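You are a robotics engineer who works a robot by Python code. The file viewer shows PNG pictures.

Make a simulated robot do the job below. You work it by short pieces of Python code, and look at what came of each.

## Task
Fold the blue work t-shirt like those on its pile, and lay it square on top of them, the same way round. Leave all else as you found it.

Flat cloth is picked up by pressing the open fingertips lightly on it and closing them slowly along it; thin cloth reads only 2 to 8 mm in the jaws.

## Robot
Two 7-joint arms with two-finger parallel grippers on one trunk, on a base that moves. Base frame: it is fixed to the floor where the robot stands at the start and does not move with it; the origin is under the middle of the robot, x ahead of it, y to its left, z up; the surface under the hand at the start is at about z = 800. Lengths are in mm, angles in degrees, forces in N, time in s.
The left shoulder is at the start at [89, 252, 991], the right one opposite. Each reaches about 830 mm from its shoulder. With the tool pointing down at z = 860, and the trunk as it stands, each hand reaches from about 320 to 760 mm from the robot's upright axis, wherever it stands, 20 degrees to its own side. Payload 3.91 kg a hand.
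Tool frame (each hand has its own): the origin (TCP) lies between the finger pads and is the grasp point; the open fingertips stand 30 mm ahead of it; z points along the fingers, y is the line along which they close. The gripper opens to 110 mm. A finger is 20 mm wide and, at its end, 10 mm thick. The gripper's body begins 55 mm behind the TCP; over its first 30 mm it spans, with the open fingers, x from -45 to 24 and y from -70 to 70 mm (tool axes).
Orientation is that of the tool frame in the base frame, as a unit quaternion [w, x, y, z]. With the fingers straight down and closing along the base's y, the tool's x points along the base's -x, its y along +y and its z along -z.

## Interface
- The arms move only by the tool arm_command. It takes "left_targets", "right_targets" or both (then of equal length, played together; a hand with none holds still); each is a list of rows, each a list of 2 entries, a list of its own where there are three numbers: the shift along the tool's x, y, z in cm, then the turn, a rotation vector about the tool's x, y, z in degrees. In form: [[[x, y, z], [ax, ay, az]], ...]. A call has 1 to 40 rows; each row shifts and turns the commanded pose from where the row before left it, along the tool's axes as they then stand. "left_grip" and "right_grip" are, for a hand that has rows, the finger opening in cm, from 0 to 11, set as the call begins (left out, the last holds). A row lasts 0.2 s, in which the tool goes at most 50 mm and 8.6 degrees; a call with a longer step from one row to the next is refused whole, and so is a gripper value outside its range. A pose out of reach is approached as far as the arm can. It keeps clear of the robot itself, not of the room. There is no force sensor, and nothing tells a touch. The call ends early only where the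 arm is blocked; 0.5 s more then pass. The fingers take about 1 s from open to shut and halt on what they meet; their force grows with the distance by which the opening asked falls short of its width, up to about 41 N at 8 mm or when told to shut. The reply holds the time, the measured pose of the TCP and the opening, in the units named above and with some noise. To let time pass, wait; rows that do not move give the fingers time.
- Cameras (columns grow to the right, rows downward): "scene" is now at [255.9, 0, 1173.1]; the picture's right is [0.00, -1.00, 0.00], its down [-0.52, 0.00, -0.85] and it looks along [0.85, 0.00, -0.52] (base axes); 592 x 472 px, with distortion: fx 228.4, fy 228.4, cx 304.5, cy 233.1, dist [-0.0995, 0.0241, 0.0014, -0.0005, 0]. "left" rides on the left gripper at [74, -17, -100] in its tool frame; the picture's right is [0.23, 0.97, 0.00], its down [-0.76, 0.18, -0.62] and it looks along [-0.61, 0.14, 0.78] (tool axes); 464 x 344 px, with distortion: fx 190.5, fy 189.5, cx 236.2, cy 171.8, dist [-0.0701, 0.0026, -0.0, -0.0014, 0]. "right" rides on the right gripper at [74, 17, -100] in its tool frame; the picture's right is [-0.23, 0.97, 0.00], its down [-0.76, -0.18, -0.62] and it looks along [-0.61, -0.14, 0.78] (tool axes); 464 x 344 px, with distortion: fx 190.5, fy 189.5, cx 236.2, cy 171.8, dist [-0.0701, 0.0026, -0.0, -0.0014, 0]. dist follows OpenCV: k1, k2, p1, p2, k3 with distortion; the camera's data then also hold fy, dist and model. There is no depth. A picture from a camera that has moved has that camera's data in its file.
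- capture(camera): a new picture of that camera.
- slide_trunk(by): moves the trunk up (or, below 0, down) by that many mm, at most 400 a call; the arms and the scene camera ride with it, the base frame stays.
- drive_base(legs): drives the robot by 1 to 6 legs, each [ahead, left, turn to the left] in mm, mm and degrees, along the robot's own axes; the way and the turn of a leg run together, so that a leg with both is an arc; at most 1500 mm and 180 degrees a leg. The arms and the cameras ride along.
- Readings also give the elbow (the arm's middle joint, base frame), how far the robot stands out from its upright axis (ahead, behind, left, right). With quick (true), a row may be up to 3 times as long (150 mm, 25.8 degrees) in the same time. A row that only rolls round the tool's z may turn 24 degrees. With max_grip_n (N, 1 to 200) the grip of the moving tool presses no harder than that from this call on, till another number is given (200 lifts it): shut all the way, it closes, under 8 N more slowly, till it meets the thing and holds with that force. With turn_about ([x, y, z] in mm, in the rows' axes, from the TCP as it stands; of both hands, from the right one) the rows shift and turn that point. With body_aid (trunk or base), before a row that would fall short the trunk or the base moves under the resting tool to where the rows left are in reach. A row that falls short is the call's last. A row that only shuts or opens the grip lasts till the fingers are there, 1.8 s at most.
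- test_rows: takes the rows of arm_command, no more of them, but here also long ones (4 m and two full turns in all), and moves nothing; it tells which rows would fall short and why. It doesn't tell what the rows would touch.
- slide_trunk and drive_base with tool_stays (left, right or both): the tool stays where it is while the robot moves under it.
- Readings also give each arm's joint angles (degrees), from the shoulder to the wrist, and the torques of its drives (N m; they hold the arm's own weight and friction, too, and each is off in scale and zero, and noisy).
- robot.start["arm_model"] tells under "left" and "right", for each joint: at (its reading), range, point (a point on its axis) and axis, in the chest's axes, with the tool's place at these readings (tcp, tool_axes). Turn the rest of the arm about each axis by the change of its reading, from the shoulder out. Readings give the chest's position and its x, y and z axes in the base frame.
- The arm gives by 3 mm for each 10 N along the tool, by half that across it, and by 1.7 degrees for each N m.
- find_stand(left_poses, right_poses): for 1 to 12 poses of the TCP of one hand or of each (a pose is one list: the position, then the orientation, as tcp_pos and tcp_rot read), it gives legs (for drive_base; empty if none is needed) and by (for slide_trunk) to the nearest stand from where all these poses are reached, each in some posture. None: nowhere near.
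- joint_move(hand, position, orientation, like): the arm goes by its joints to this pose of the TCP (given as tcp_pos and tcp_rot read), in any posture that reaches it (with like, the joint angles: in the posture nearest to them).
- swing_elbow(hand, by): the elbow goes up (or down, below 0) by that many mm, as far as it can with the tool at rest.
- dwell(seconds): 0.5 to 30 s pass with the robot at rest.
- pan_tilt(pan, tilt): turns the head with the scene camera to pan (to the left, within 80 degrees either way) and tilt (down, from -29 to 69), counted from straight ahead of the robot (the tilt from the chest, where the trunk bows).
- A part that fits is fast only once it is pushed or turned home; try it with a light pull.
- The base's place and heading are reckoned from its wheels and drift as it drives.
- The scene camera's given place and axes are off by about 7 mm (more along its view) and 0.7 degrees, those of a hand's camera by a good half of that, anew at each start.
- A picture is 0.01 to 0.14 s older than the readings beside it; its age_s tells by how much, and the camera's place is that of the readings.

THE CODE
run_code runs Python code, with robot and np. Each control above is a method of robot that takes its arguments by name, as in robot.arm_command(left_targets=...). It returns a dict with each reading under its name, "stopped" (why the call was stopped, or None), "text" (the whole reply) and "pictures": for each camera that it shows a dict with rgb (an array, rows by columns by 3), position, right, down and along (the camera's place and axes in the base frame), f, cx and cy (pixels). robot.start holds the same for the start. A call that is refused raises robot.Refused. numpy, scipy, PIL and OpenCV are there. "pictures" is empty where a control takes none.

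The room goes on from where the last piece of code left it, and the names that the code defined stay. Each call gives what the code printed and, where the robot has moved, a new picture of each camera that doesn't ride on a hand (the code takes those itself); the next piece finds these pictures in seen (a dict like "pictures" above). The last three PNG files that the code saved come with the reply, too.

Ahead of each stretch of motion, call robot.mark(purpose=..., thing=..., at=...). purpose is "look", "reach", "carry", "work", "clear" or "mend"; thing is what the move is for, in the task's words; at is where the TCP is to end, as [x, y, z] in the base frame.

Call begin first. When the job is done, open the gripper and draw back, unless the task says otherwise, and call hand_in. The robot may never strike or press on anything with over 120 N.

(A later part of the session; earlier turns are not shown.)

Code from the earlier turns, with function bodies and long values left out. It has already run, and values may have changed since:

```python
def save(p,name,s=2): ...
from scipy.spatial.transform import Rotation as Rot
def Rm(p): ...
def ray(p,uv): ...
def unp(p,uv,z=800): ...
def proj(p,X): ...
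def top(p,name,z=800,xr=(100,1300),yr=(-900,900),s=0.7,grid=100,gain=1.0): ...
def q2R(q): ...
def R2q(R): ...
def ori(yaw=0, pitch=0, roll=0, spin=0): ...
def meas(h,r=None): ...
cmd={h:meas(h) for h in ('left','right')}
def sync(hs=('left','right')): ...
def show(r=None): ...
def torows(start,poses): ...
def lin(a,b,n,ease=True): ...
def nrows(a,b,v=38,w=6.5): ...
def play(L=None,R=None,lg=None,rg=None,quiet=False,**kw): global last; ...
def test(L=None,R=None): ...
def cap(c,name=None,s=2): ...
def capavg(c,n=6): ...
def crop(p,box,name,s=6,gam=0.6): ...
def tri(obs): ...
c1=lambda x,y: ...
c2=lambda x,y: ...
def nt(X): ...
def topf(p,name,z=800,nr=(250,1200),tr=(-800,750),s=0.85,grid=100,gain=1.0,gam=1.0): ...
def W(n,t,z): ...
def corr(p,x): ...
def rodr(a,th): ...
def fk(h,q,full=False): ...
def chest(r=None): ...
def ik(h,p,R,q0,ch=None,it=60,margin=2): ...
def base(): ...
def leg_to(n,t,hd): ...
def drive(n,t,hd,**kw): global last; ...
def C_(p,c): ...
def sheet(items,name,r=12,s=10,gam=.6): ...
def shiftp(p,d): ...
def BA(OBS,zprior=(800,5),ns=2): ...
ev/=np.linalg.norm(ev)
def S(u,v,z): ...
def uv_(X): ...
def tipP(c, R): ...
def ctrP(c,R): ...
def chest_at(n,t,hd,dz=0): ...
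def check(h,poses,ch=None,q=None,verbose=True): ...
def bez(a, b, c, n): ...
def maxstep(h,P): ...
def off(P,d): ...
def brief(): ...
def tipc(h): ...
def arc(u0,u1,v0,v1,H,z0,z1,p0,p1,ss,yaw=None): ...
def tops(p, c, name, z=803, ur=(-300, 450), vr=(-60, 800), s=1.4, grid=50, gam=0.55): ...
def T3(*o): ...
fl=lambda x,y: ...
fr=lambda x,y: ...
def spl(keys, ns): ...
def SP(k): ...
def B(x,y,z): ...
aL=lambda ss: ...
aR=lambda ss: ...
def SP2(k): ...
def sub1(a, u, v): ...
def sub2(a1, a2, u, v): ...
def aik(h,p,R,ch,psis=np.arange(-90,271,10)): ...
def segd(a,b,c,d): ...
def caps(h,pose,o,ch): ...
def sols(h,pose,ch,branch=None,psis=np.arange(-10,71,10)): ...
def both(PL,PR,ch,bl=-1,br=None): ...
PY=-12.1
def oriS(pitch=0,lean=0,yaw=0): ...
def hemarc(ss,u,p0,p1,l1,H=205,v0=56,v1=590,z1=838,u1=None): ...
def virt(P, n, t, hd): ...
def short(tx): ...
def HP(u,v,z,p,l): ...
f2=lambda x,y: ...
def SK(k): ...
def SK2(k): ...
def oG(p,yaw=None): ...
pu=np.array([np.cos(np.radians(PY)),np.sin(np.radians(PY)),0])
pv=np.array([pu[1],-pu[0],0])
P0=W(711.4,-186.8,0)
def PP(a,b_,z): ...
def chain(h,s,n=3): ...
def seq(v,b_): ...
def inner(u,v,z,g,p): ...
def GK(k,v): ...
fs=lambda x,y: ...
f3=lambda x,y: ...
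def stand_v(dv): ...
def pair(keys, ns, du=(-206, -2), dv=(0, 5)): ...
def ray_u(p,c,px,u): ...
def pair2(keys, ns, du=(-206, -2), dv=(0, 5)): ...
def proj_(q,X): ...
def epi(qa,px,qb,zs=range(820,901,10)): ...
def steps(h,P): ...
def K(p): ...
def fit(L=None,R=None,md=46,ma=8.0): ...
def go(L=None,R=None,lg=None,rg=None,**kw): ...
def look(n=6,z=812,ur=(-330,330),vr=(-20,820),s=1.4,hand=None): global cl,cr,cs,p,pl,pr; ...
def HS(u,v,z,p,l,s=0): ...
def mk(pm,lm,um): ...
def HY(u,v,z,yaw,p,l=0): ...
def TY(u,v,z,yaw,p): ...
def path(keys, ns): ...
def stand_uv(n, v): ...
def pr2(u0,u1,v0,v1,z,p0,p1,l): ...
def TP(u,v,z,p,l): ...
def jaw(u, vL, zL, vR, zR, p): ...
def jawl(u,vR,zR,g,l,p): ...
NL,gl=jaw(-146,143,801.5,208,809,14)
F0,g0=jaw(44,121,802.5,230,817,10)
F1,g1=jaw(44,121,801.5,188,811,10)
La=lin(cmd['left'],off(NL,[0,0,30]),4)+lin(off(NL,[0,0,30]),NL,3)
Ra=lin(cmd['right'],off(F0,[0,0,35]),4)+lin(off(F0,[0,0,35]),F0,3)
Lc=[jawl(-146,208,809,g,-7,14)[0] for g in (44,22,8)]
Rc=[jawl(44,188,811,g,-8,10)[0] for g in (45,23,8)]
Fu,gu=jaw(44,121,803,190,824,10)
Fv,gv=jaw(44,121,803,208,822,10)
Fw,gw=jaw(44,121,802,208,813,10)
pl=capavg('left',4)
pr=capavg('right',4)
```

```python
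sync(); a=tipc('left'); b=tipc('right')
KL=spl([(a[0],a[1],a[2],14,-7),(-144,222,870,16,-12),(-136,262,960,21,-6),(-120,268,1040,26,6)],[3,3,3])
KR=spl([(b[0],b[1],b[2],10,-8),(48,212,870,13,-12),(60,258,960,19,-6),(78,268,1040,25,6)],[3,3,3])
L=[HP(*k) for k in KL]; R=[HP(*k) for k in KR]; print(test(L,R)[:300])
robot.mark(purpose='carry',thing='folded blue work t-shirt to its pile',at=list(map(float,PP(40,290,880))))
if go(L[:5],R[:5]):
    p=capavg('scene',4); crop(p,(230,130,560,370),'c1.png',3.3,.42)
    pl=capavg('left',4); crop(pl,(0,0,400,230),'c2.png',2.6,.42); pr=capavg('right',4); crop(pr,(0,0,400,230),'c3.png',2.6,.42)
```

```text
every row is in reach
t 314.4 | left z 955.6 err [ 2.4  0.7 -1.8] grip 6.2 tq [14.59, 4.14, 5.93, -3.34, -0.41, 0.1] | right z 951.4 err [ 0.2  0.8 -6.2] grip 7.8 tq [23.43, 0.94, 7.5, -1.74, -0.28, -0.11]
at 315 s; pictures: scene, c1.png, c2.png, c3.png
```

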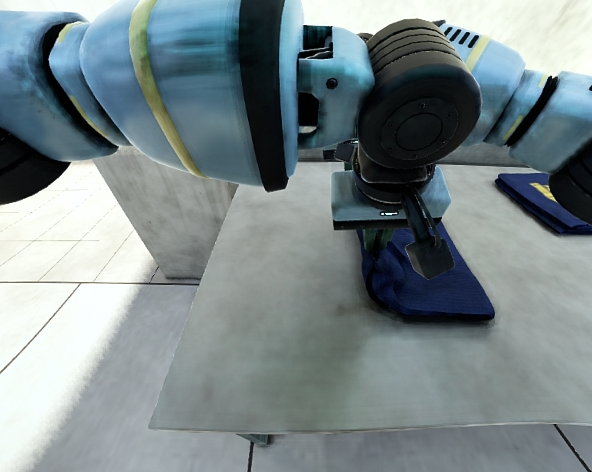

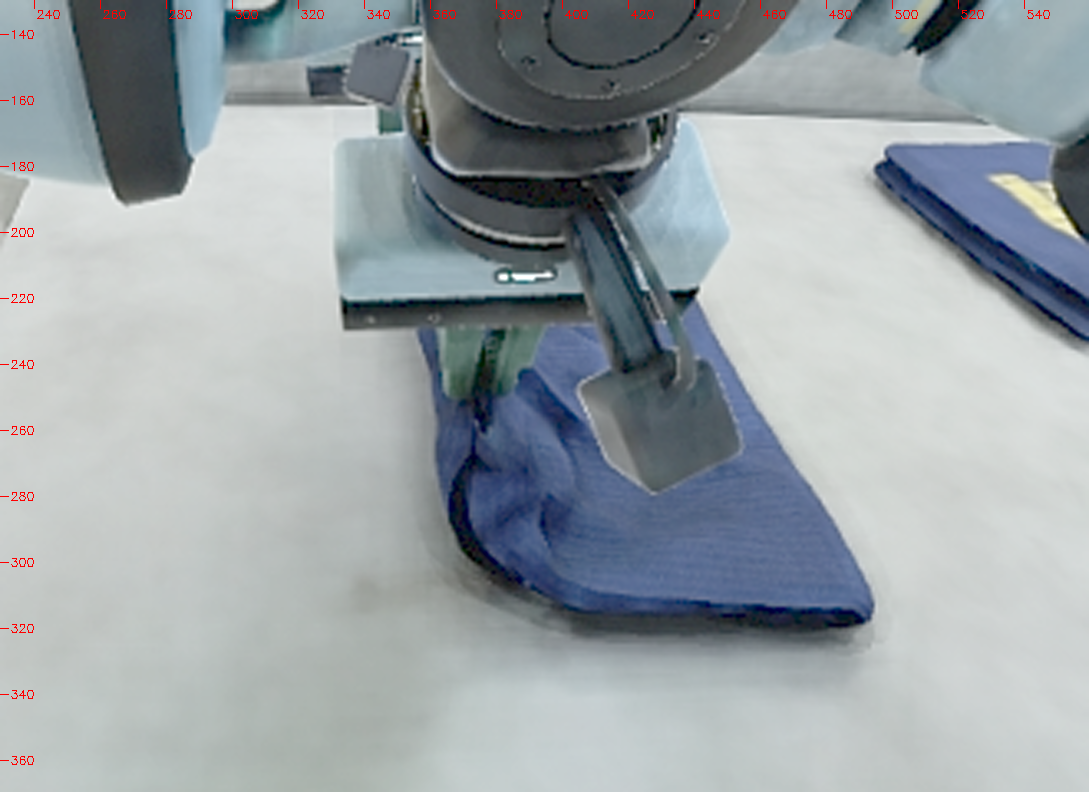

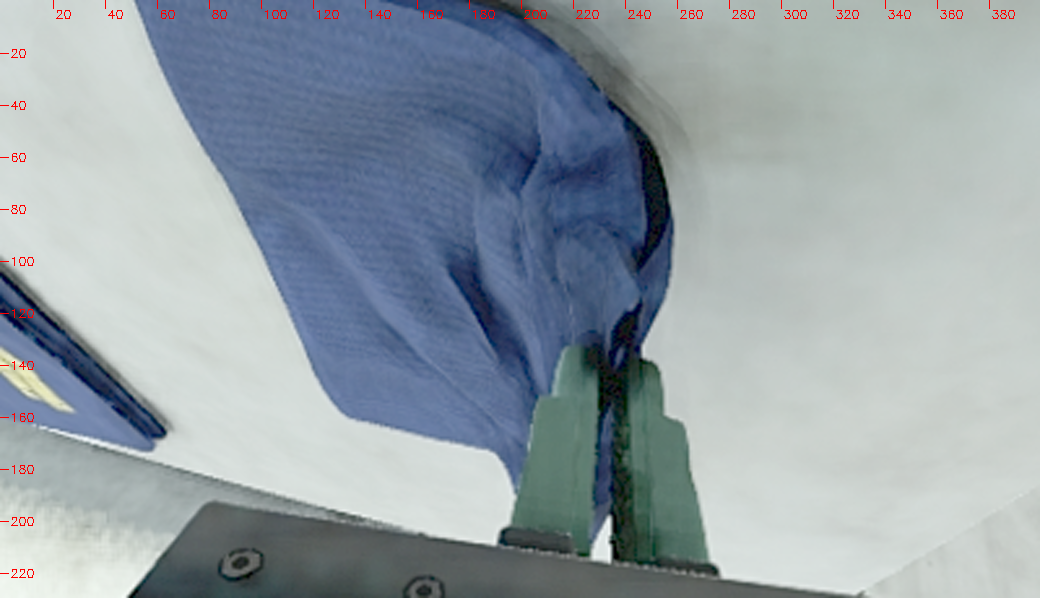

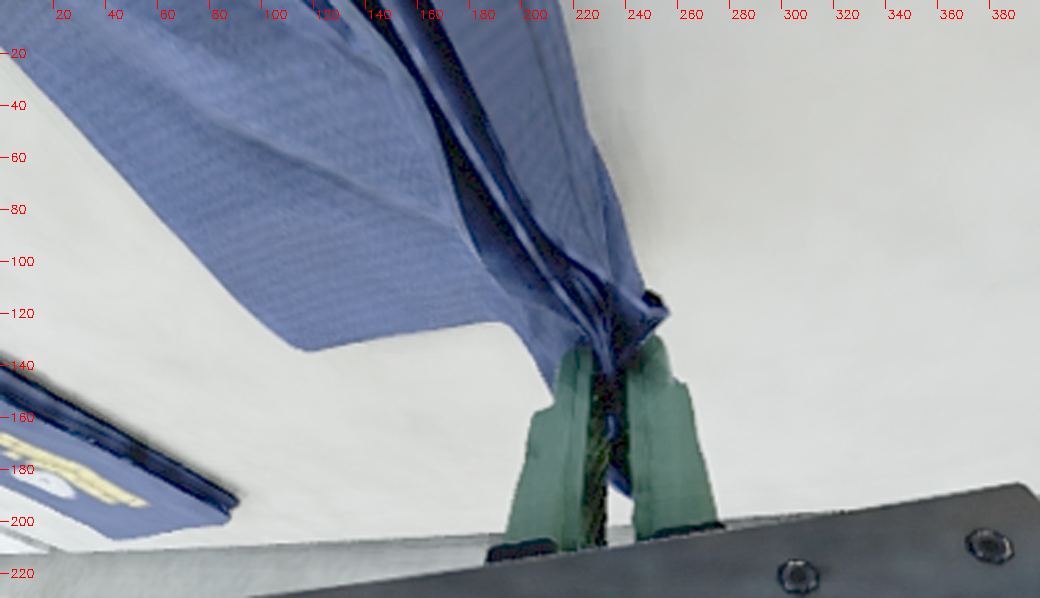

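```python
if go(L[5:],R[5:]):
    last=robot.slide_trunk(by=110); sync(); show(); print(tipc('left'),tipc('right'))
    p=capavg('scene',4); crop(p,(230,60,560,370),'c1.png',3,.42)
    pl=capavg('left',4); crop(pl,(0,0,400,230),'c2.png',2.6,.42); pr=capavg('right',4); crop(pr,(0,0,400,230),'c3.png',2.6,.42)
```

```text
t 316.0 | left z 1064.1 err [ 1.  -2.5 -2.7] grip 6.1 tq [14.69, 9.09, 4.79, -3.73, -0.5, -0.05] | right z 1062.8 err [ 1.9  2.5 -4.2] grip 7.8 tq [21.26, 0.6, 7.49, -0.9, -0.37, -0.72]
t 318.4 stopped None base [219.5, 440.9, -16.3] chest [273.4, 423.5, 1104.9] out [701.0, 303.0, 316.0, 387.0] trunk [-360.0, 154.0]
  left [ 648.4  189.3 1174.2] err [0. 0. 0.] rot err 0.0 grip 6.1 q [155.6, -10.6, -87.4, 68.5, 97.5, -98.9, 76.5] elb [585.2, 501.3, 1285.3] tq [14.98, 8.78, 5.04, -4.59, -0.31, -0.23, -0.01]
  right [ 837.4  127.5 1173.9] err [0. 0. 0.] rot err 0.0 grip 7.8 q [140.7, 15.5, -79.6, 56.1, -95.4, 92.3, -137.0] elb [496.1, 33.0, 1215.7] tq [23.1, 0.35, 6.89, -0.68, -0.22, -0.65, 0.15]
[-118.   270.5 1147.3] [  80.4  266.3 1146.8]
at 320 s; pictures: scene, c1.png, c2.png, c3.png
```

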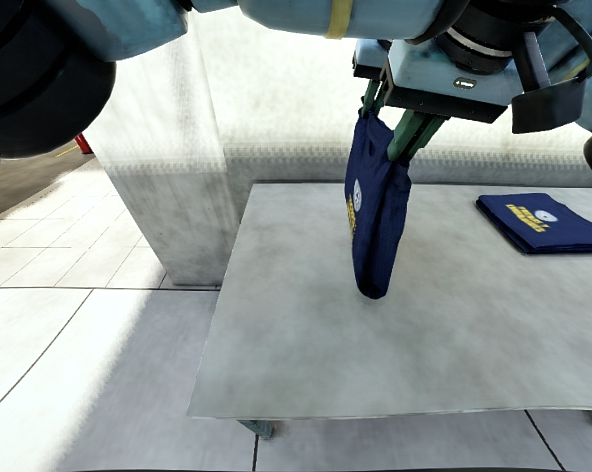

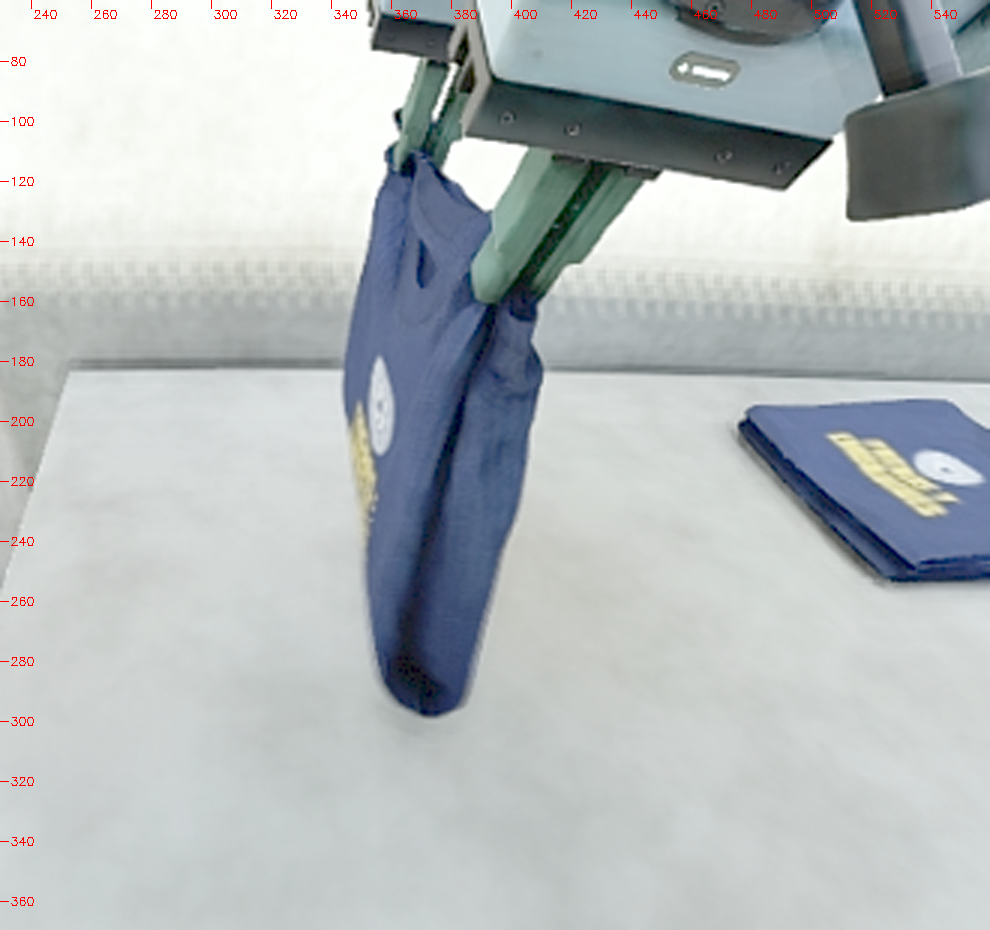

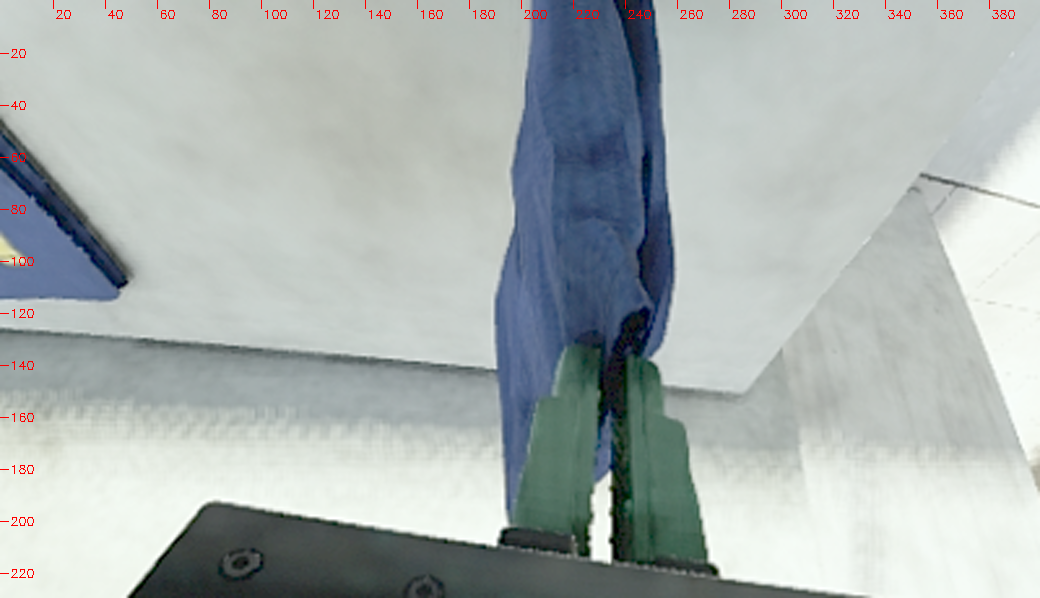

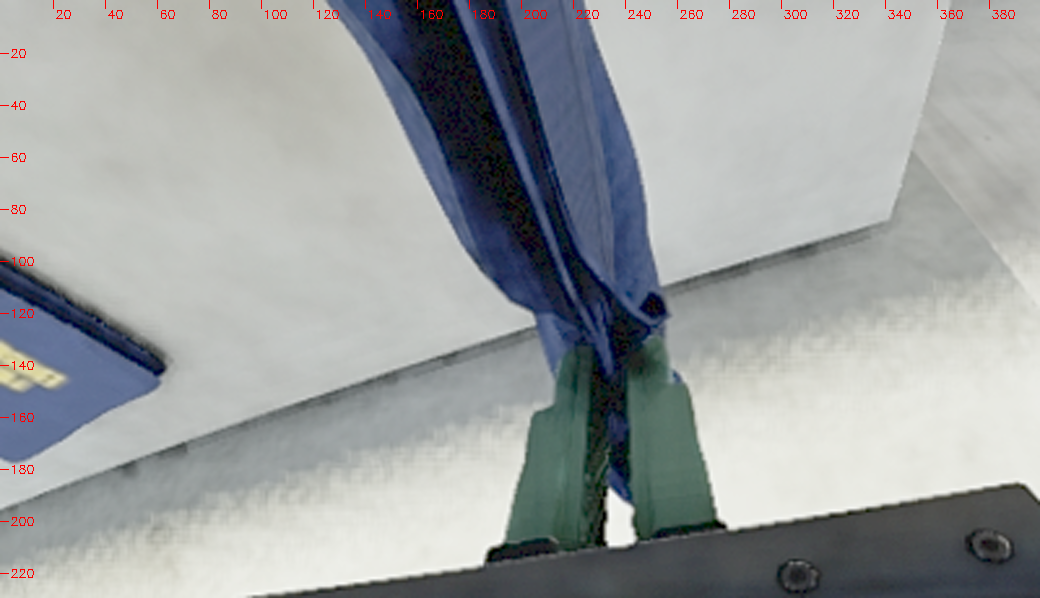

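```python
for u in (-175,-165,-155): print(ray_u(p,'scene',(373,298),u))
print(np.round(chest()[1],3), uv_(PP(0,0,0)),uv_(PP(275,0,0)),uv_(PP(0,320,0)))
def PH(a,b,z,p,l): return ctrP(PP(a,b,z),ori(PY,p,l))
def stand_ab(n,b,hdg):
    f=lambda t:(W(n,t,0)-PP(0,0,0))@pv
    t=(b-f(0))/(f(1000)-f(0))*1000; return (n,float(t),hdg)
keysP=[(10,1140,24,28,18,32),(110,1050,20,26,14,34),(220,930,17,24,10,38),(283,858,15,22,8,40)]
for n_ in (185,200):
  for hdg in (-12,-8):
    for b_ in (130,160,190):
        st=stand_ab(n_,b_,hdg); ch=chest_at(*st)
        print(n_,hdg,b_,round(st[1]),[tuple(float(x) if not isinstance(x,str) else x for x in both(PH(40,k[0],k[1],k[2],k[4]),PH(237,k[0],k[1],k[3],k[5]),ch)[:2] if x is not None) for k in keysP])
```

```text
[-175.  280.  905.]
[-165.  285.  890.]
[-155.  290.  874.]
[[ 0.831  0.28   0.481]
 [-0.242  0.96  -0.14 ]
 [-0.501  0.     0.865]] [[ 39.2 822.1   0. ]] [[312.  787.3   0. ]] [[  79.7 1139.5    0. ]]
185 -12 130 -361 [(-99.0, 'R'), (-99.0, 'R'), (11.3, 29.0), (-99.0, 'L')]
185 -12 160 -391 [(-99.0, 'R'), (-99.0, 'R'), (16.0, 32.0), (-99.0, 'R')]
185 -12 190 -421 [(-99.0, 'R'), (-99.0, 'R'), (12.8, 26.0), (-99.0, 'R')]
185 -8 130 -361 [(-99.0, 'R'), (15.0, 30.0), (4.5, 39.0), (-99.0, 'L')]
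185 -8 160 -391 [(-99.0, 'R'), (9.2, 18.0), (10.5, 45.0), (-99.0, 'L')]
185 -8 190 -421 [(-99.0, 'R'), (-99.0, 'R'), (16.1, 43.0), (4.1, 24.0)]
200 -12 130 -359 [(-99.0, 'R'), (13.3, 27.0), (12.5, 39.0), (-99.0, 'L')]
200 -12 160 -389 [(-99.0, 'R'), (-99.0, 'R'), (17.9, 44.0), (6.5, 33.0)]
200 -12 190 -419 [(-99.0, 'R'), (-99.0, 'R'), (22.2, 46.0), (12.6, 37.0)]
200 -8 130 -359 [(-99.0, 'R'), (19.1, 38.0), (6.1, 46.0), (-99.0, 'L')]
200 -8 160 -389 [(-99.0, 'R'), (18.7, 38.0), (11.9, 48.0), (-99.0, 'L')]
200 -8 190 -419 [(-99.0, 'R'), (15.2, 30.0), (17.2, 48.0), (6.0, 50.0)]
at 320 s; pictures: none, as the robot has not moved
```

```python
def chk(st,keys,dz=0):
    ch=chest_at(*st,dz); out=[]
    for k in keys:
        r=both(PH(40,k[0],k[1],k[2],k[4]),PH(237,k[0],k[1],k[3],k[5]),ch); out.append((float(r[0]),r[1]))
    return out
for n_,hdg in ((200,-12),(200,-9),(190,-10)):
    for b_ in (0,30,60):
        for pf,lf in ((30,10),(38,15),(42,22)):
            print(n_,hdg,b_,pf,lf,chk(stand_ab(n_,b_,hdg),[(10,1145,28,pf,8,lf),(10,1105,26,pf-2,10,lf),(125,1015,22,pf-8,10,lf+5)]))
for b_ in (190,220,250):
    print(b_,chk(stand_ab(200,b_,-10),[(125,1015,22,30,18,30),(220,925,18,26,20,34),(283,858,16,24,18,38),(300,858,16,24,18,38)]))
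```

```text
200 -12 0 30 10 [(-99.0, 'R'), (-17.0, -34), (-2.4, -5)]
200 -12 0 38 15 [(-4.2, -8), (-0.1, 0), (5.3, 11)]
200 -12 0 42 22 [(-0.3, -1), (2.8, 6), (6.2, 19)]
200 -12 30 30 10 [(-99.0, 'R'), (-99.0, 'R'), (-1.6, -3)]
200 -12 30 38 15 [(-6.6, -13), (-1.9, -4), (6.8, 14)]
200 -12 30 42 22 [(-0.7, -1), (2.4, 5), (11.9, 24)]
200 -12 60 30 10 [(-99.0, 'R'), (-99.0, 'R'), (-2.1, -4)]
200 -12 60 38 15 [(-12.7, -25), (-5.2, -10), (7.9, 16)]
200 -12 60 42 22 [(-1.7, -3), (1.4, 3), (13.3, 27)]
200 -9 0 30 10 [(-10.0, -20), (-5.5, -11), (1.5, 4)]
200 -9 0 38 15 [(-1.6, -3), (2.0, 4), (1.5, 8)]
200 -9 0 42 22 [(1.6, 3), (4.6, 9), (1.5, 15)]
200 -9 30 30 10 [(-99.0, 'R'), (-12.2, -24), (3.2, 6)]
200 -9 30 38 15 [(-2.6, -5), (1.3, 3), (7.7, 19)]
200 -9 30 42 22 [(1.5, 3), (4.5, 9), (7.7, 20)]
200 -9 60 30 10 [(-99.0, 'R'), (-99.0, 'R'), (4.0, 8)]
200 -9 60 38 15 [(-5.0, -10), (0.3, 1), (10.7, 21)]
200 -9 60 42 22 [(1.0, 2), (3.9, 8), (13.5, 29)]
190 -10 0 30 10 [(-99.0, 'R'), (-17.9, -36), (-3.2, -6)]
190 -10 0 38 15 [(-4.5, -9), (-0.5, -1), (2.1, 5)]
190 -10 0 42 22 [(-0.6, -1), (2.6, 5), (2.1, 11)]
190 -10 30 30 10 [(-99.0, 'R'), (-99.0, 'R'), (-2.3, -5)]
190 -10 30 38 15 [(-6.9, -14), (-2.1, -4), (6.3, 13)]
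190 -10 30 42 22 [(-0.9, -2), (2.2, 4), (8.5, 18)]
190 -10 60 30 10 [(-99.0, 'R'), (-99.0, 'R'), (-2.8, -6)]
190 -10 60 38 15 [(-12.9, -26), (-5.4, -11), (7.5, 15)]
190 -10 60 42 22 [(-1.9, -4), (1.3, 3), (12.9, 26)]
190 [(12.5, 25), (9.1, 18), (0.9, 3), (-99.0, 'L')]
220 [(6.8, 14), (9.3, 19), (7.2, 14), (3.8, 11)]
250 [(-99.0, 'R'), (8.0, 16), (7.8, 16), (6.8, 14)]
at 320 s; pictures: none, as the robot has not moved
```

```python
for n_,hdg in ((195,-12),(195,-9)):
    for b_ in (20,50,80):
        for pn,pf,ln,lf in ((34,36,8,15),(38,38,10,20),(36,38,15,28)):
            print(n_,hdg,b_,pn,pf,ln,lf,chk(stand_ab(n_,b_,hdg),[(10,1145,pn,pf,ln,lf),(10,1105,pn-2,pf-2,ln,lf),(125,1015,pn-8,pf-8,ln,lf+5)]))
for b_ in (210,235,260):
    print(b_,chk(stand_ab(195,b_,-9),[(125,1015,28,32,20,33),(220,925,24,27,20,34),(283,858,22,24,20,38),(300,858,22,24,20,38)]))
```

```text
195 -12 20 34 36 8 15 [(-6.9, -14), (-0.0, 0), (10.0, 20)]
195 -12 20 38 38 10 20 [(1.3, 3), (6.8, 14), (11.7, 23)]
195 -12 20 36 38 15 28 [(7.2, 14), (11.6, 23), (7.6, 25)]
195 -12 50 34 36 8 15 [(-99.0, 'R'), (-6.4, -13), (10.6, 21)]
195 -12 50 38 38 10 20 [(-2.1, -4), (4.2, 8), (16.5, 33)]
195 -12 50 36 38 15 28 [(5.4, 11), (10.3, 21), (13.1, 28)]
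195 -12 80 34 36 8 15 [(-99.0, 'R'), (-99.0, 'R'), (10.7, 21)]
195 -12 80 38 38 10 20 [(-99.0, 'R'), (-4.7, -9), (16.8, 34)]
195 -12 80 36 38 15 28 [(-0.9, -2), (6.8, 14), (18.3, 37)]
195 -9 20 34 36 8 15 [(-1.4, -3), (4.4, 9), (8.1, 20)]
195 -9 20 38 38 10 20 [(5.4, 11), (10.5, 21), (7.5, 23)]
195 -9 20 36 38 15 28 [(10.3, 21), (14.0, 28), (3.1, 30)]
195 -9 50 34 36 8 15 [(-5.0, -10), (1.8, 4), (13.7, 27)]
195 -9 50 38 38 10 20 [(3.7, 7), (9.0, 18), (13.1, 28)]
195 -9 50 36 38 15 28 [(9.8, 20), (13.6, 27), (9.1, 33)]
195 -9 80 34 36 8 15 [(-99.0, 'R'), (-5.7, -11), (15.0, 30)]
195 -9 80 38 38 10 20 [(-0.2, 0), (6.1, 12), (18.1, 38)]
195 -9 80 36 38 15 28 [(8.1, 16), (12.4, 25), (14.3, 38)]
210 [(16.4, 33), (12.8, 26), (3.6, 11), (-99.0, 'L')]
235 [(10.9, 22), (12.5, 25), (6.7, 13), (5.2, 11)]
260 [(-99.0, 'R'), (11.0, 22), (6.8, 14), (6.1, 12)]
at 320 s; pictures: none, as the robot has not moved
```

```python
stA=stand_ab(193,52,-9.5); print(stA)
TL=virt(PH(40,0,1155,36,15),*stA); TR=virt(PH(237,0,1155,38,28),*stA)
L=lin(cmd['left'],TL,7); R=lin(cmd['right'],TR,7)
robot.mark(purpose='carry',thing='folded blue work t-shirt to its pile',at=list(map(float,PH(40,0,1155,36,15)[0])))
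if go(L,R):
    p=capavg('scene',3); crop(p,(150,60,480,370),'c0.png',2.5,.42)
    for u in (-130,-115,-100,-85): print(ray_u(p,'scene',(300,290),u))
    print(tipc('left'),tipc('right'))
```

```text
(193, -281.59568409073006, -9.5)
t 322.0 | left z 1180.3 err [ 0.4 -0.   1.9] grip 6.1 tq [16.04, 4.78, 5.16, -4.46, -0.47, -0.27] | right z 1177.4 err [1.7 2.2 1.5] grip 7.7 tq [23.41, 2.28, 4.83, 1.58, -0.07, -1.21]
[-130.  144.  855.]
[-115.  143.  833.]
[-100.  141.  810.]
[-85. 140. 788.]
[ -54.6  122.  1156.9] [ 142.9  117.7 1156.6]
at 324 s; pictures: scene, c0.png
```

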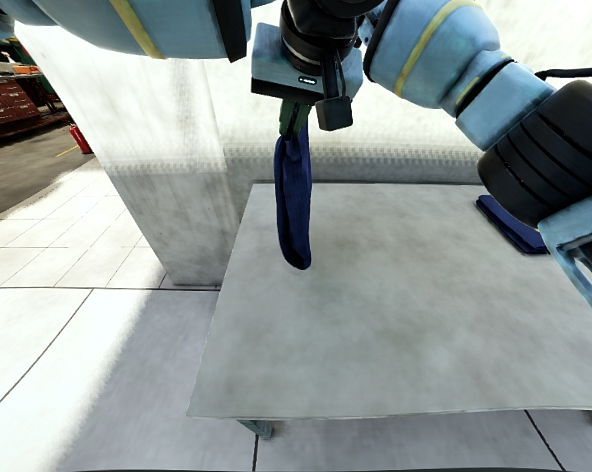

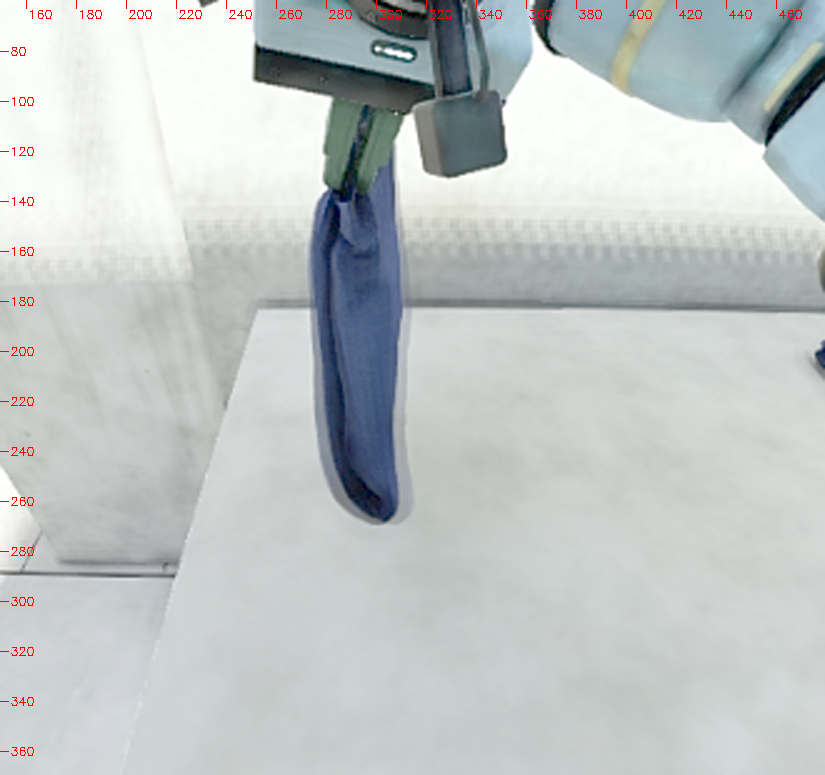

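```python
for u in (-115,-100,-85): print(ray_u(p,'scene',(302,268),u))
drive(*stA); sync()
def ab_(X):
    X=np.array(X,float).reshape(-1,3)-P0; return np.c_[X@pu,X@pv,X[:,2]+P0[2]].round(1)
def tipab(h): q,R_=meas(h); return ab_(q+30*R_.apply([0,0,1]))[0]
print(P0,tipab('left'),tipab('right'))
last=robot.dwell(seconds=1.0)
p=capavg('scene',8); pl=capavg('left',4); pr=capavg('right',4); cs,cl,cr=C_(p,'scene'),C_(pl,'left'),C_(pr,'right')
crop(p,(230,100,520,340),'c1.png',4,.42); crop(pl,(0,0,400,230),'c2.png',2.6,.42); crop(pr,(0,0,400,230),'c3.png',2.6,.42)
```

```text
[-115.  148.  910.]
[-100.  147.  892.]
[-85. 146. 873.]
leg [58.0, -773.4, 6.8] took 11.199999999999989 base nt [[ 189.  -278.5    0. ]] -9.7
t 333.2 stopped None base [100.4, -321.2, -9.7] chest [155.9, -329.2, 1105.0] out [772.0, 304.0, 330.0, 314.0] trunk [-360.0, 154.0]
  left [ 644.6 -391.9 1179.5] err [-0.2  2.8  1.1] rot err 0.5 grip 6.1 q [156.0, 8.1, -94.5, 85.2, 86.7, -98.4, 74.5] elb [485.8, -111.5, 1288.0] tq [15.76, 4.95, 5.3, -4.39, -0.59, -0.23, 0.05]
  right [ 837.7 -439.2 1176.4] err [1.1 3.8 0.5] rot err 0.4 grip 7.7 q [135.4, -0.5, -71.9, 34.4, -94.3, 66.7, -151.3] elb [448.4, -604.1, 1194.2] tq [24.03, 1.59, 5.18, 1.16, -0.03, -1.12, 0.17]
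[ 627.04595088 -384.44450249    0.        ] [  35.8   -4.  1156.1] [ 233.9   -4.7 1155.6]
at 335 s; pictures: scene, c1.png, c2.png, c3.png
```

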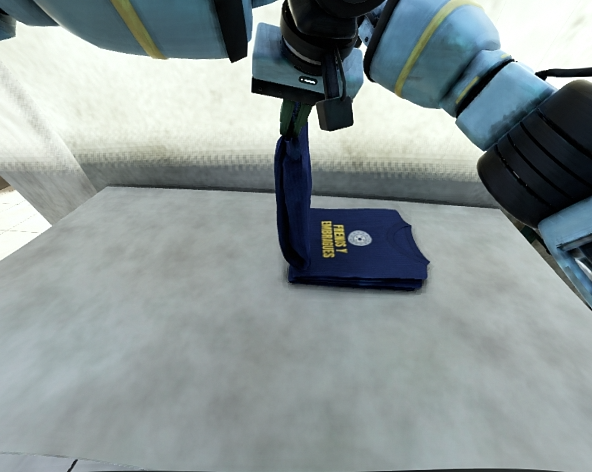

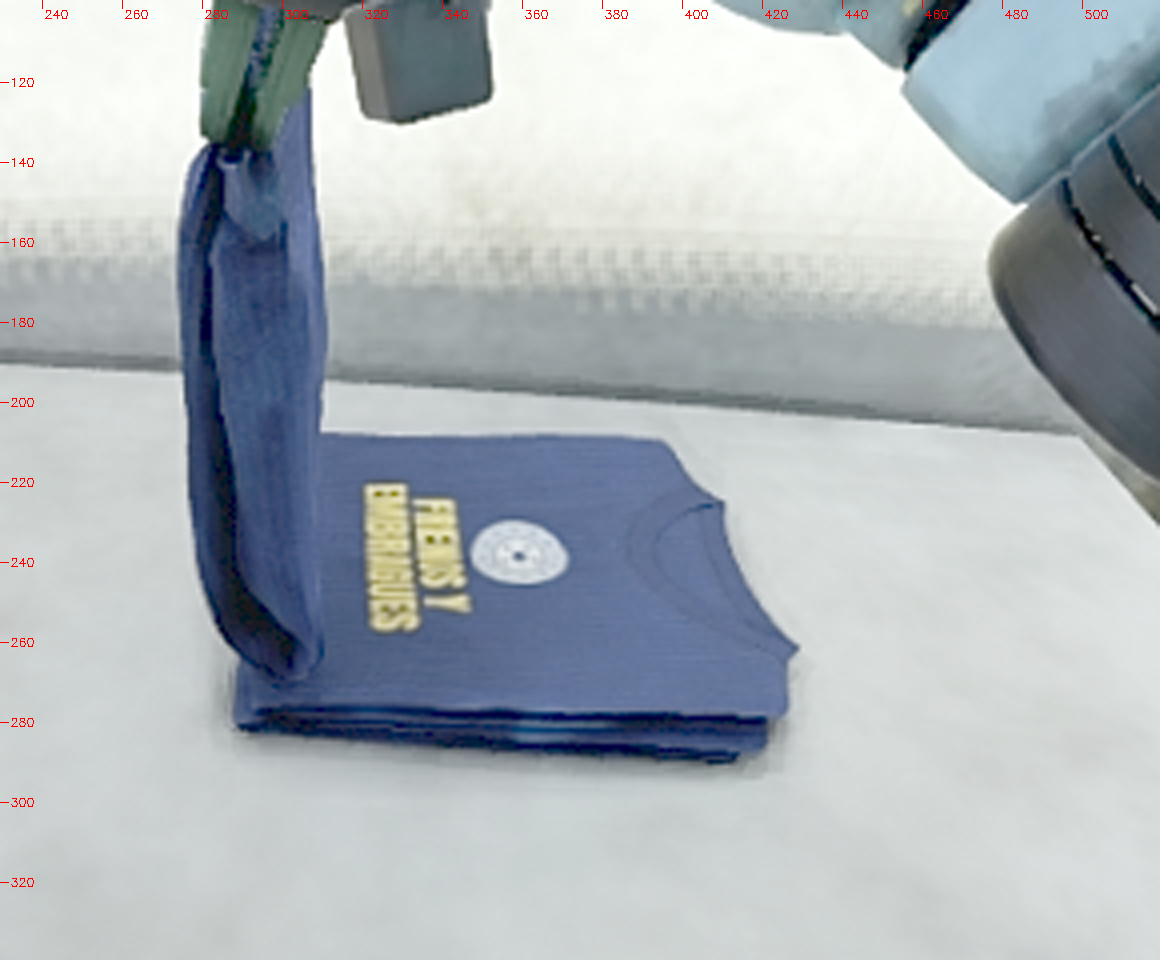

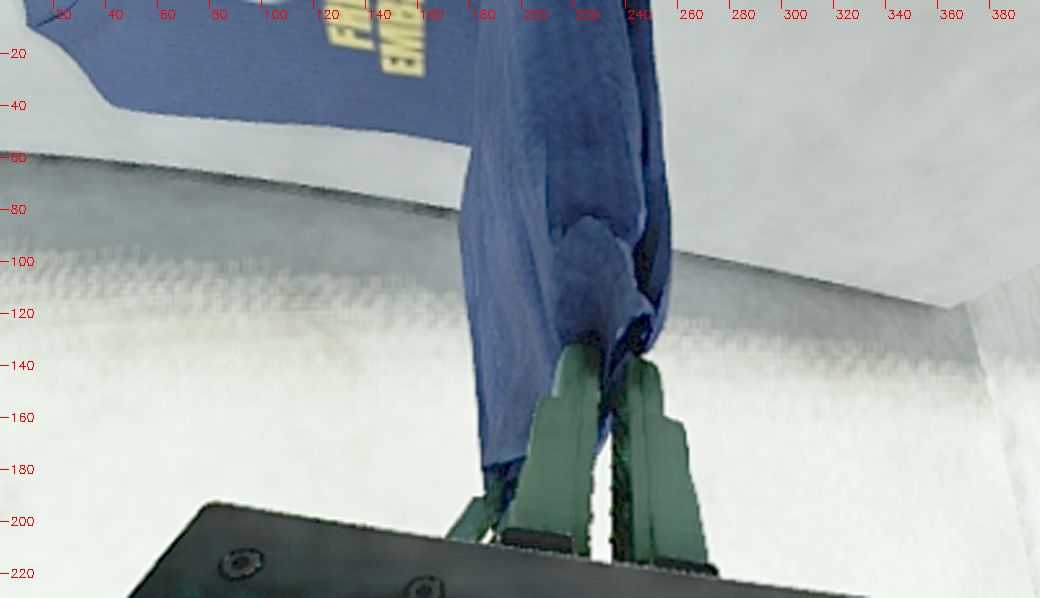

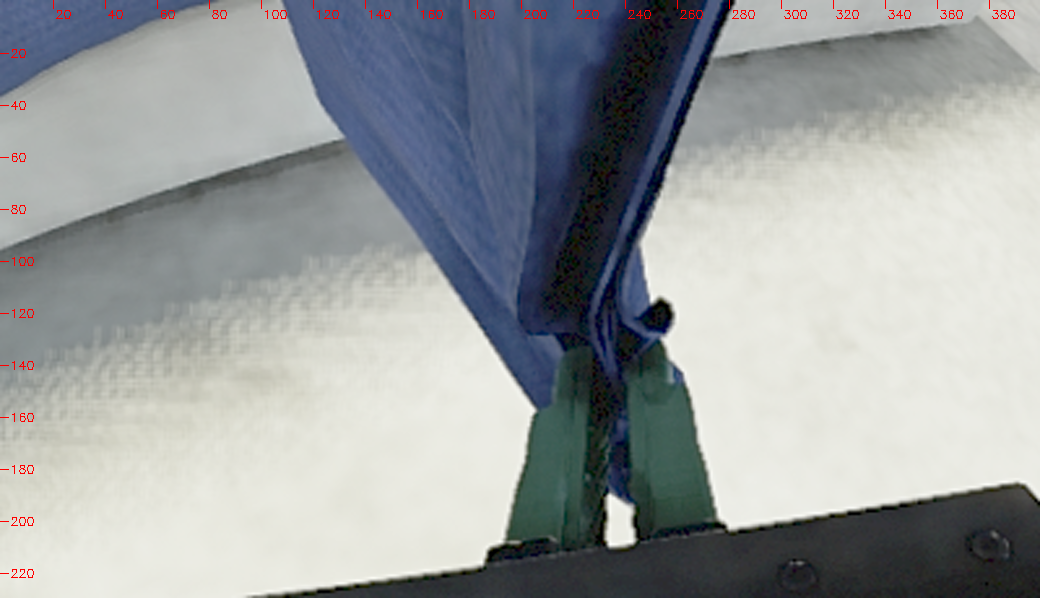

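```python
def topp(p,c,name,z=831,ar=(-60,340),br=(-60,420),s=2.2,grid=50,gam=.45):
    q=C_(p,c); R_=Rot.from_euler('z',-PY,degrees=True)
    q['position']=R_.apply(q['position']-P0)
    for k in ('right','down','along'): q[k]=R_.apply(q[k])
    q['rgb']=(255*(p['rgb']/255.)**gam).astype('u1')
    return top(q,name,z,ar,(-br[1],-br[0]),s,grid)
def TA(*o): X,e=tri(list(o)); return ab_(X)[0],e
def ray_a(q,px,a):
    X=unp(q,[px],800)[0]; A=ab_(X)[0]; O_=ab_(q['position'])[0]; s=(a-O_[0])/(A[0]-O_[0]); return (O_+s*(A-O_)).round()
_=topp(p,'scene','t1.png'); _=topp(pl,'left','t2.png')
print('far sh',TA((cs,(395,210)),(cl,(43,41))),'far tip',TA((cs,(410.5,225)),(cl,(10,10))),'text',TA((cs,(320.5,220.5)),(cl,(163,29))))
print(ab_(unp(cs,[(292,276),(426,278),(429,261),(410.5,225),(395,210),(359,238.3),(312,208)],831)))
print(ab_(unp(cs,[(289,282),(413,290)],802)))
for a in (-20,-10,0,10): print(ray_a(cs,(302,269),a))
```

```text
far sh (array([271.3, 303.4, 845.1]), [1.6, 1.6]) far tip (array([208.3, 335.8, 836.9]), [1.0, 1.0]) text (array([205. ,  65.4, 847. ]), [0.8, 0.8])
[[ 14.7  -4.9 831. ]
 [ 16.6 315.6 831. ]
 [ 71.  343.1 831. ]
 [214.4 338.7 831. ]
 [289.2 310.6 831. ]
 [150.1 171.8 831. ]
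 [288.3  39.5 831. ]]
[[ 18.1 -13.7 802. ]
 [  2.  288.6 802. ]]
[-20.  21. 901.]
[-10.  20. 889.]
[  0.  20. 876.]
[ 10.  19. 864.]
at 335 s; pictures: t1.png, t2.png
```

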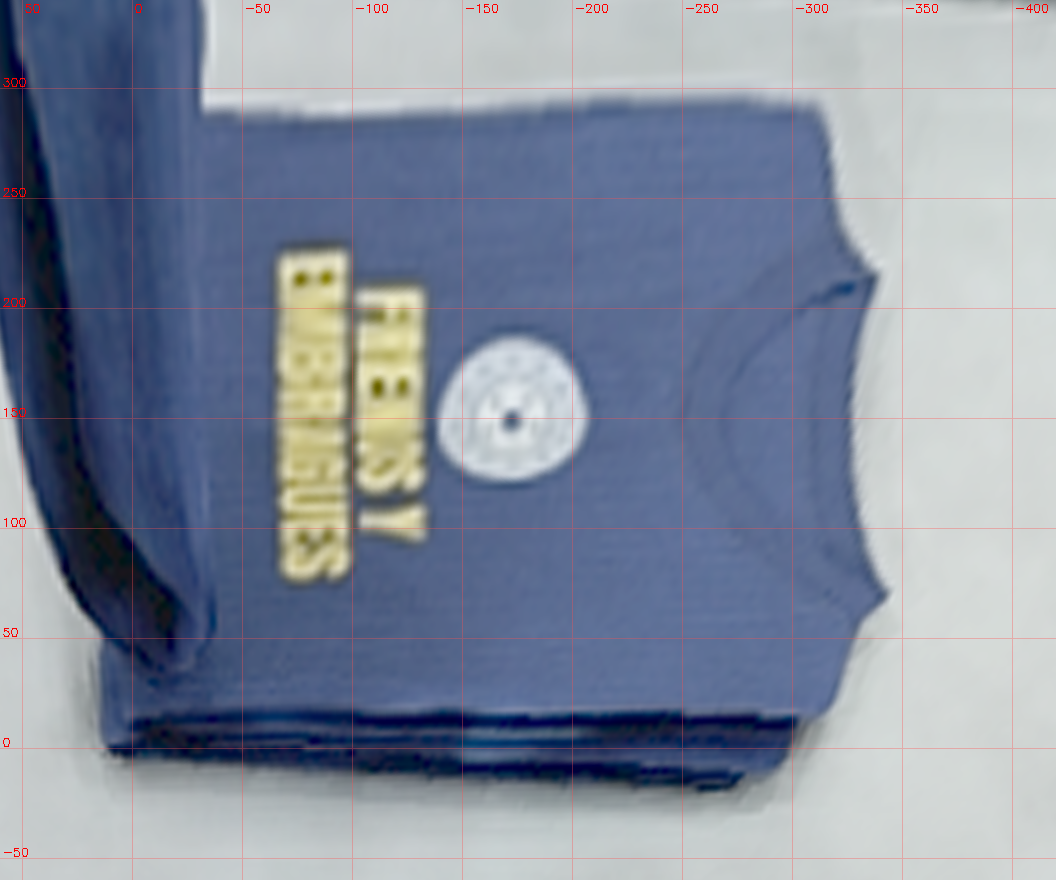

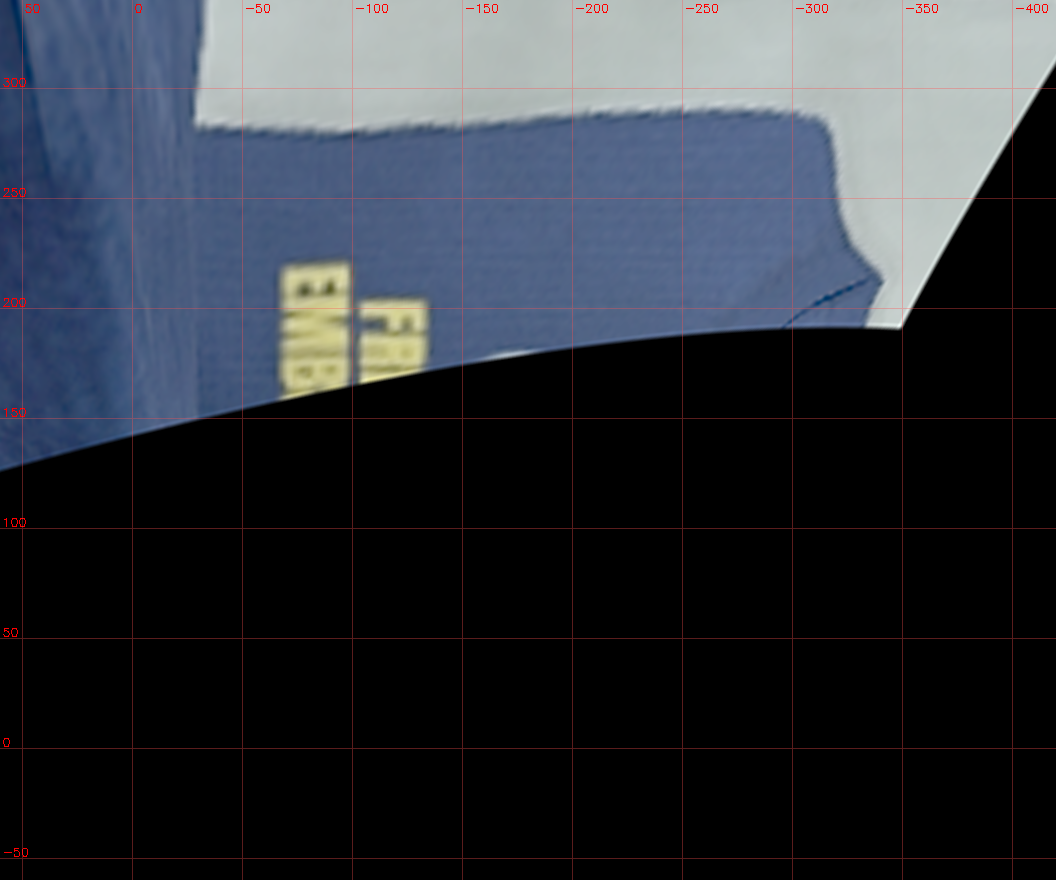

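```python
L=lin(cmd['left'],PH(36,-20,1116,33,17),4); R=lin(cmd['right'],PH(233,-20,1116,36,30),4)
robot.mark(purpose='carry',thing='folded blue work t-shirt onto its pile',at=list(map(float,PH(42,280,865,22,20)[0])))
if go(L,R):
    print(tipab('left'),tipab('right'))
    p=capavg('scene',8); cs=C_(p,'scene'); crop(p,(240,150,440,310),'c1.png',5.5,.4)
```

```text
t 336.5 | left z 1140.5 err [0.1 0.1 0.4] grip 6.1 tq [16.76, 3.72, 5.29, -4.18, -0.58, -0.25] | right z 1138.6 err [-0.9 -0.   1.6] grip 7.7 tq [24.84, 1.2, 5.35, 1.75, 0.02, -1.1]
[  36.1  -20.1 1116.5] [ 232.1  -19.8 1117.6]
at 337 s; pictures: scene, c1.png
```

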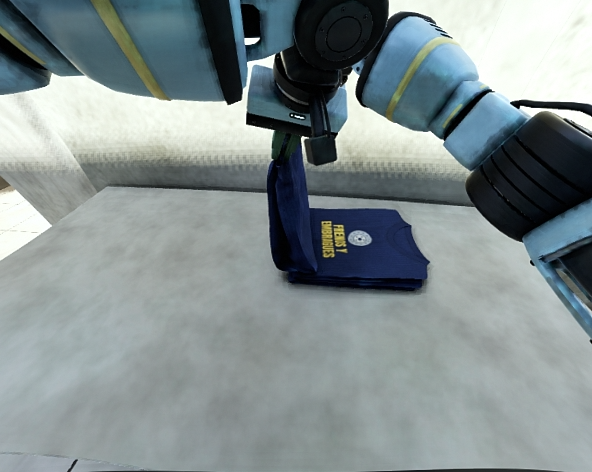

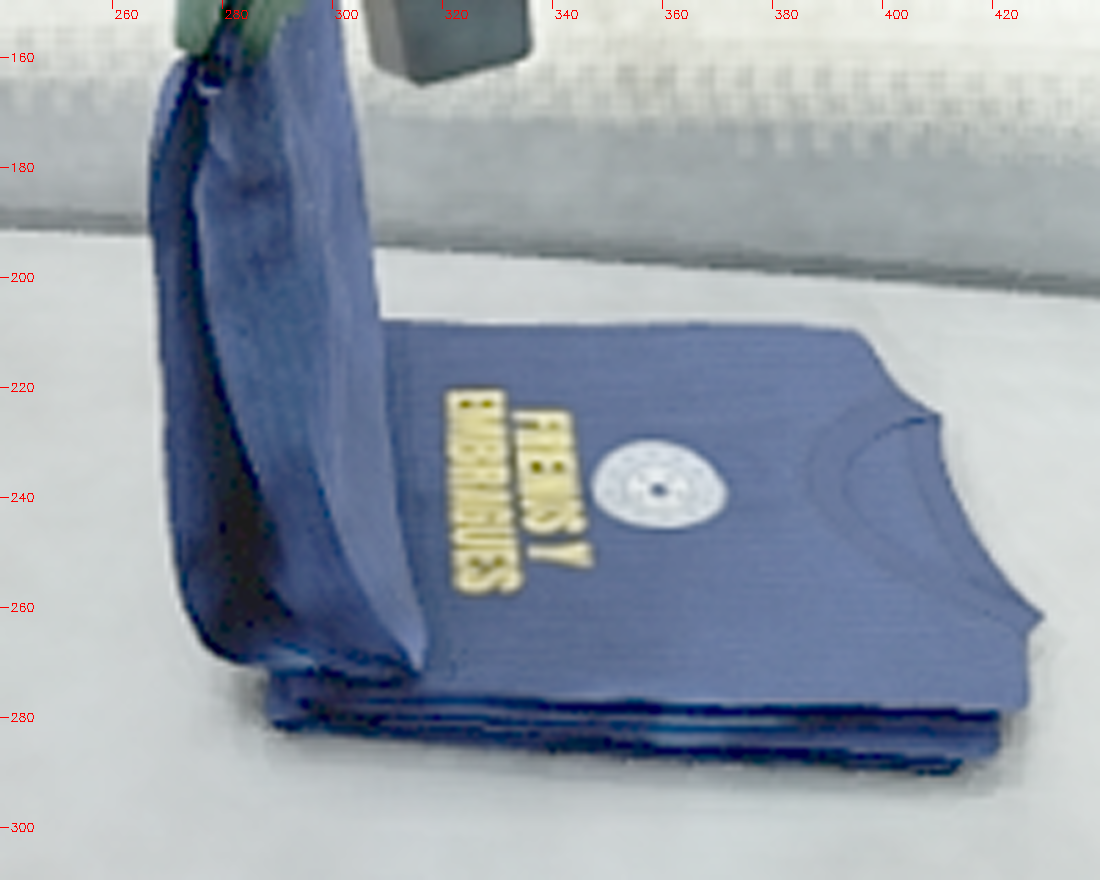

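```python
robot.mark(purpose='mend',thing='folded blue work t-shirt onto its pile',at=list(map(float,PH(33,-32,1150,34,17)[0])))
L=lin(cmd['left'],PH(32,-32,1150,34,20),4); R=lin(cmd['right'],PH(229,-32,1150,37,33),4)
if go(L,R):
    print(tipab('left'),tipab('right'))
    p=capavg('scene',8); cs=C_(p,'scene'); crop(p,(240,130,440,310),'c1.png',5.5,.4)
```

```text
t 338.8 | left z 1171.3 err [-0.5  1.5 -2.1] grip 6.1 tq [16.09, 3.86, 5.33, -4.38, -0.57, -0.29] | right z 1170.5 err [-0.2  0.3  0.4] grip 7.7 tq [24.13, 1.57, 4.76, 1.67, 0.12, -1.03]
[  31.2  -33.3 1147.9] [ 228.9  -32.1 1150.5]
at 340 s; pictures: scene, c1.png
```

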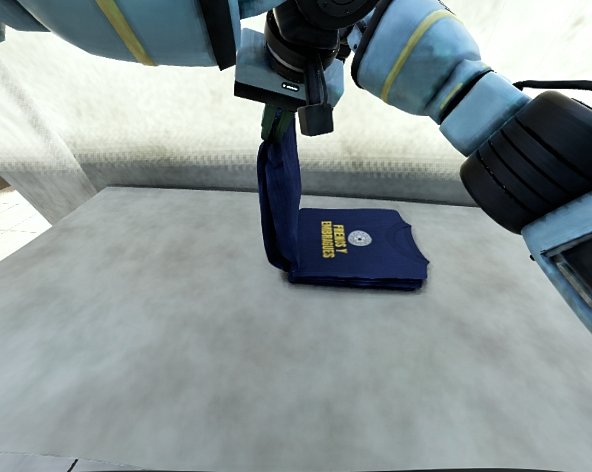

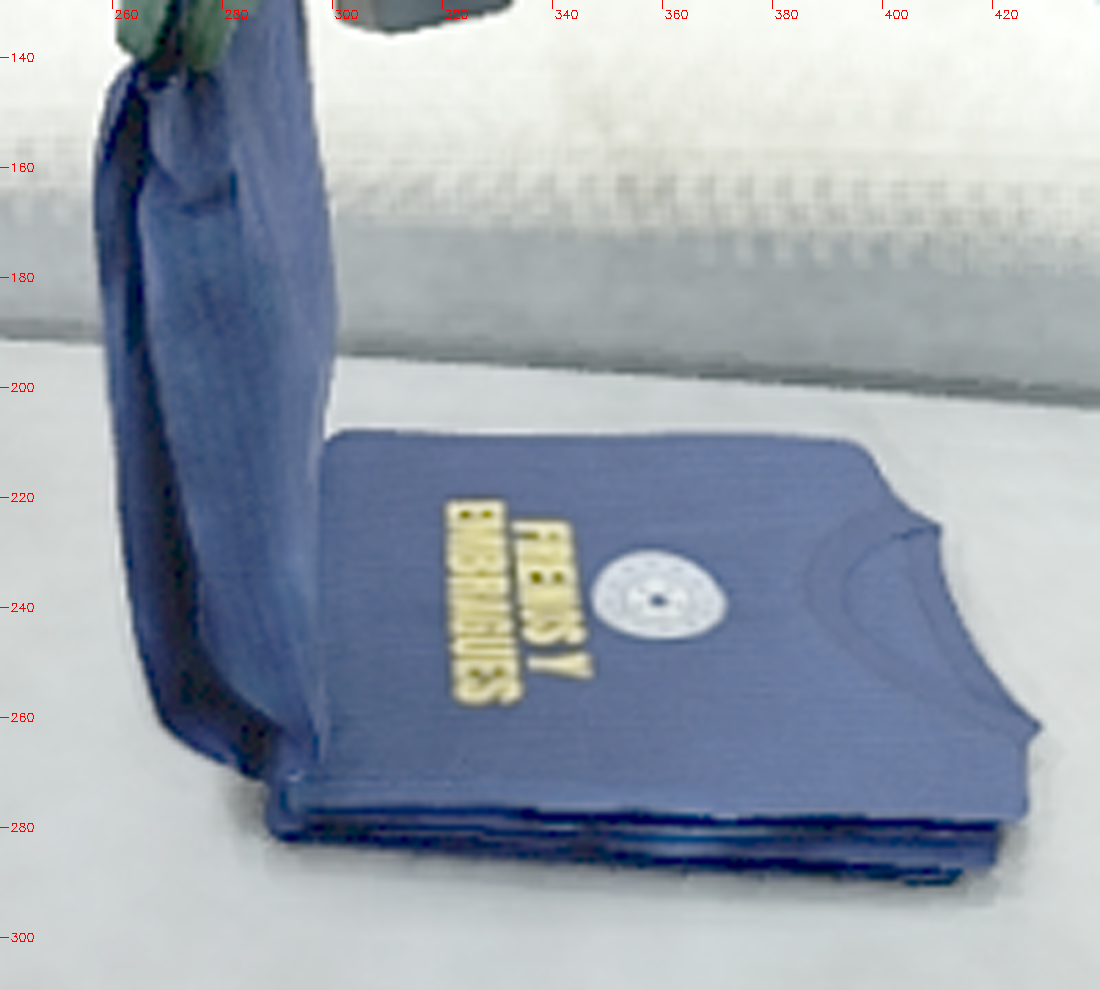

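```python
def pp2(keys,ns):
    K_=spl(keys,ns)   # (da,b,z,pn,pf,ln,lf)
    return [PH(40+k[0],k[1],k[2],k[3],k[5]) for k in K_],[PH(237+k[0],k[1],k[2],k[4],k[6]) for k in K_]
k1=[(-8,-32,1150,34,37,20,33),(-8,-64,1148,34,37,22,38),(-8,-66,1114,33,36,22,38)]
L,R=pp2(k1,[3,3])
k2=[k1[-1],(-6,0,1116,32,35,20,33),(-4,65,1100,30,33,16,30),(-2,120,1070,28,31,12,30)]
L2,R2=pp2(k2,[3,3,3]); print(test(L+L2,R+R2)[:400])
if go(L,R):
    print(tipab('left'),tipab('right'))
    p=capavg('scene',8); cs=C_(p,'scene'); crop(p,(220,130,440,310),'c1.png',5,.4)
```

```text
left hand would fall short: row 15 (row 15: the arm would meet the robot's body; short by 21.0 mm and 1.0 degrees; the last pose is in reach with the trunk moved by 100.0 mm; with body_aid the robot looks for a place from which the rows are in reach)
t 341.3 | left z 1137.5 err [-1.6 -0.4  0.2] grip 6.1 tq [15.48, 3.83, 5.41, -3.88, -0.63, -0.28] | right z 1133.4 err [-2.3 -0.3  0.3] grip 7.7 tq [24.79, 1.67, 4.71, 1.97, 0.29, -1.14]
[  30.5  -65.4 1114.2] [ 226.8  -65.2 1114.3]
at 342 s; pictures: scene, c1.png
```

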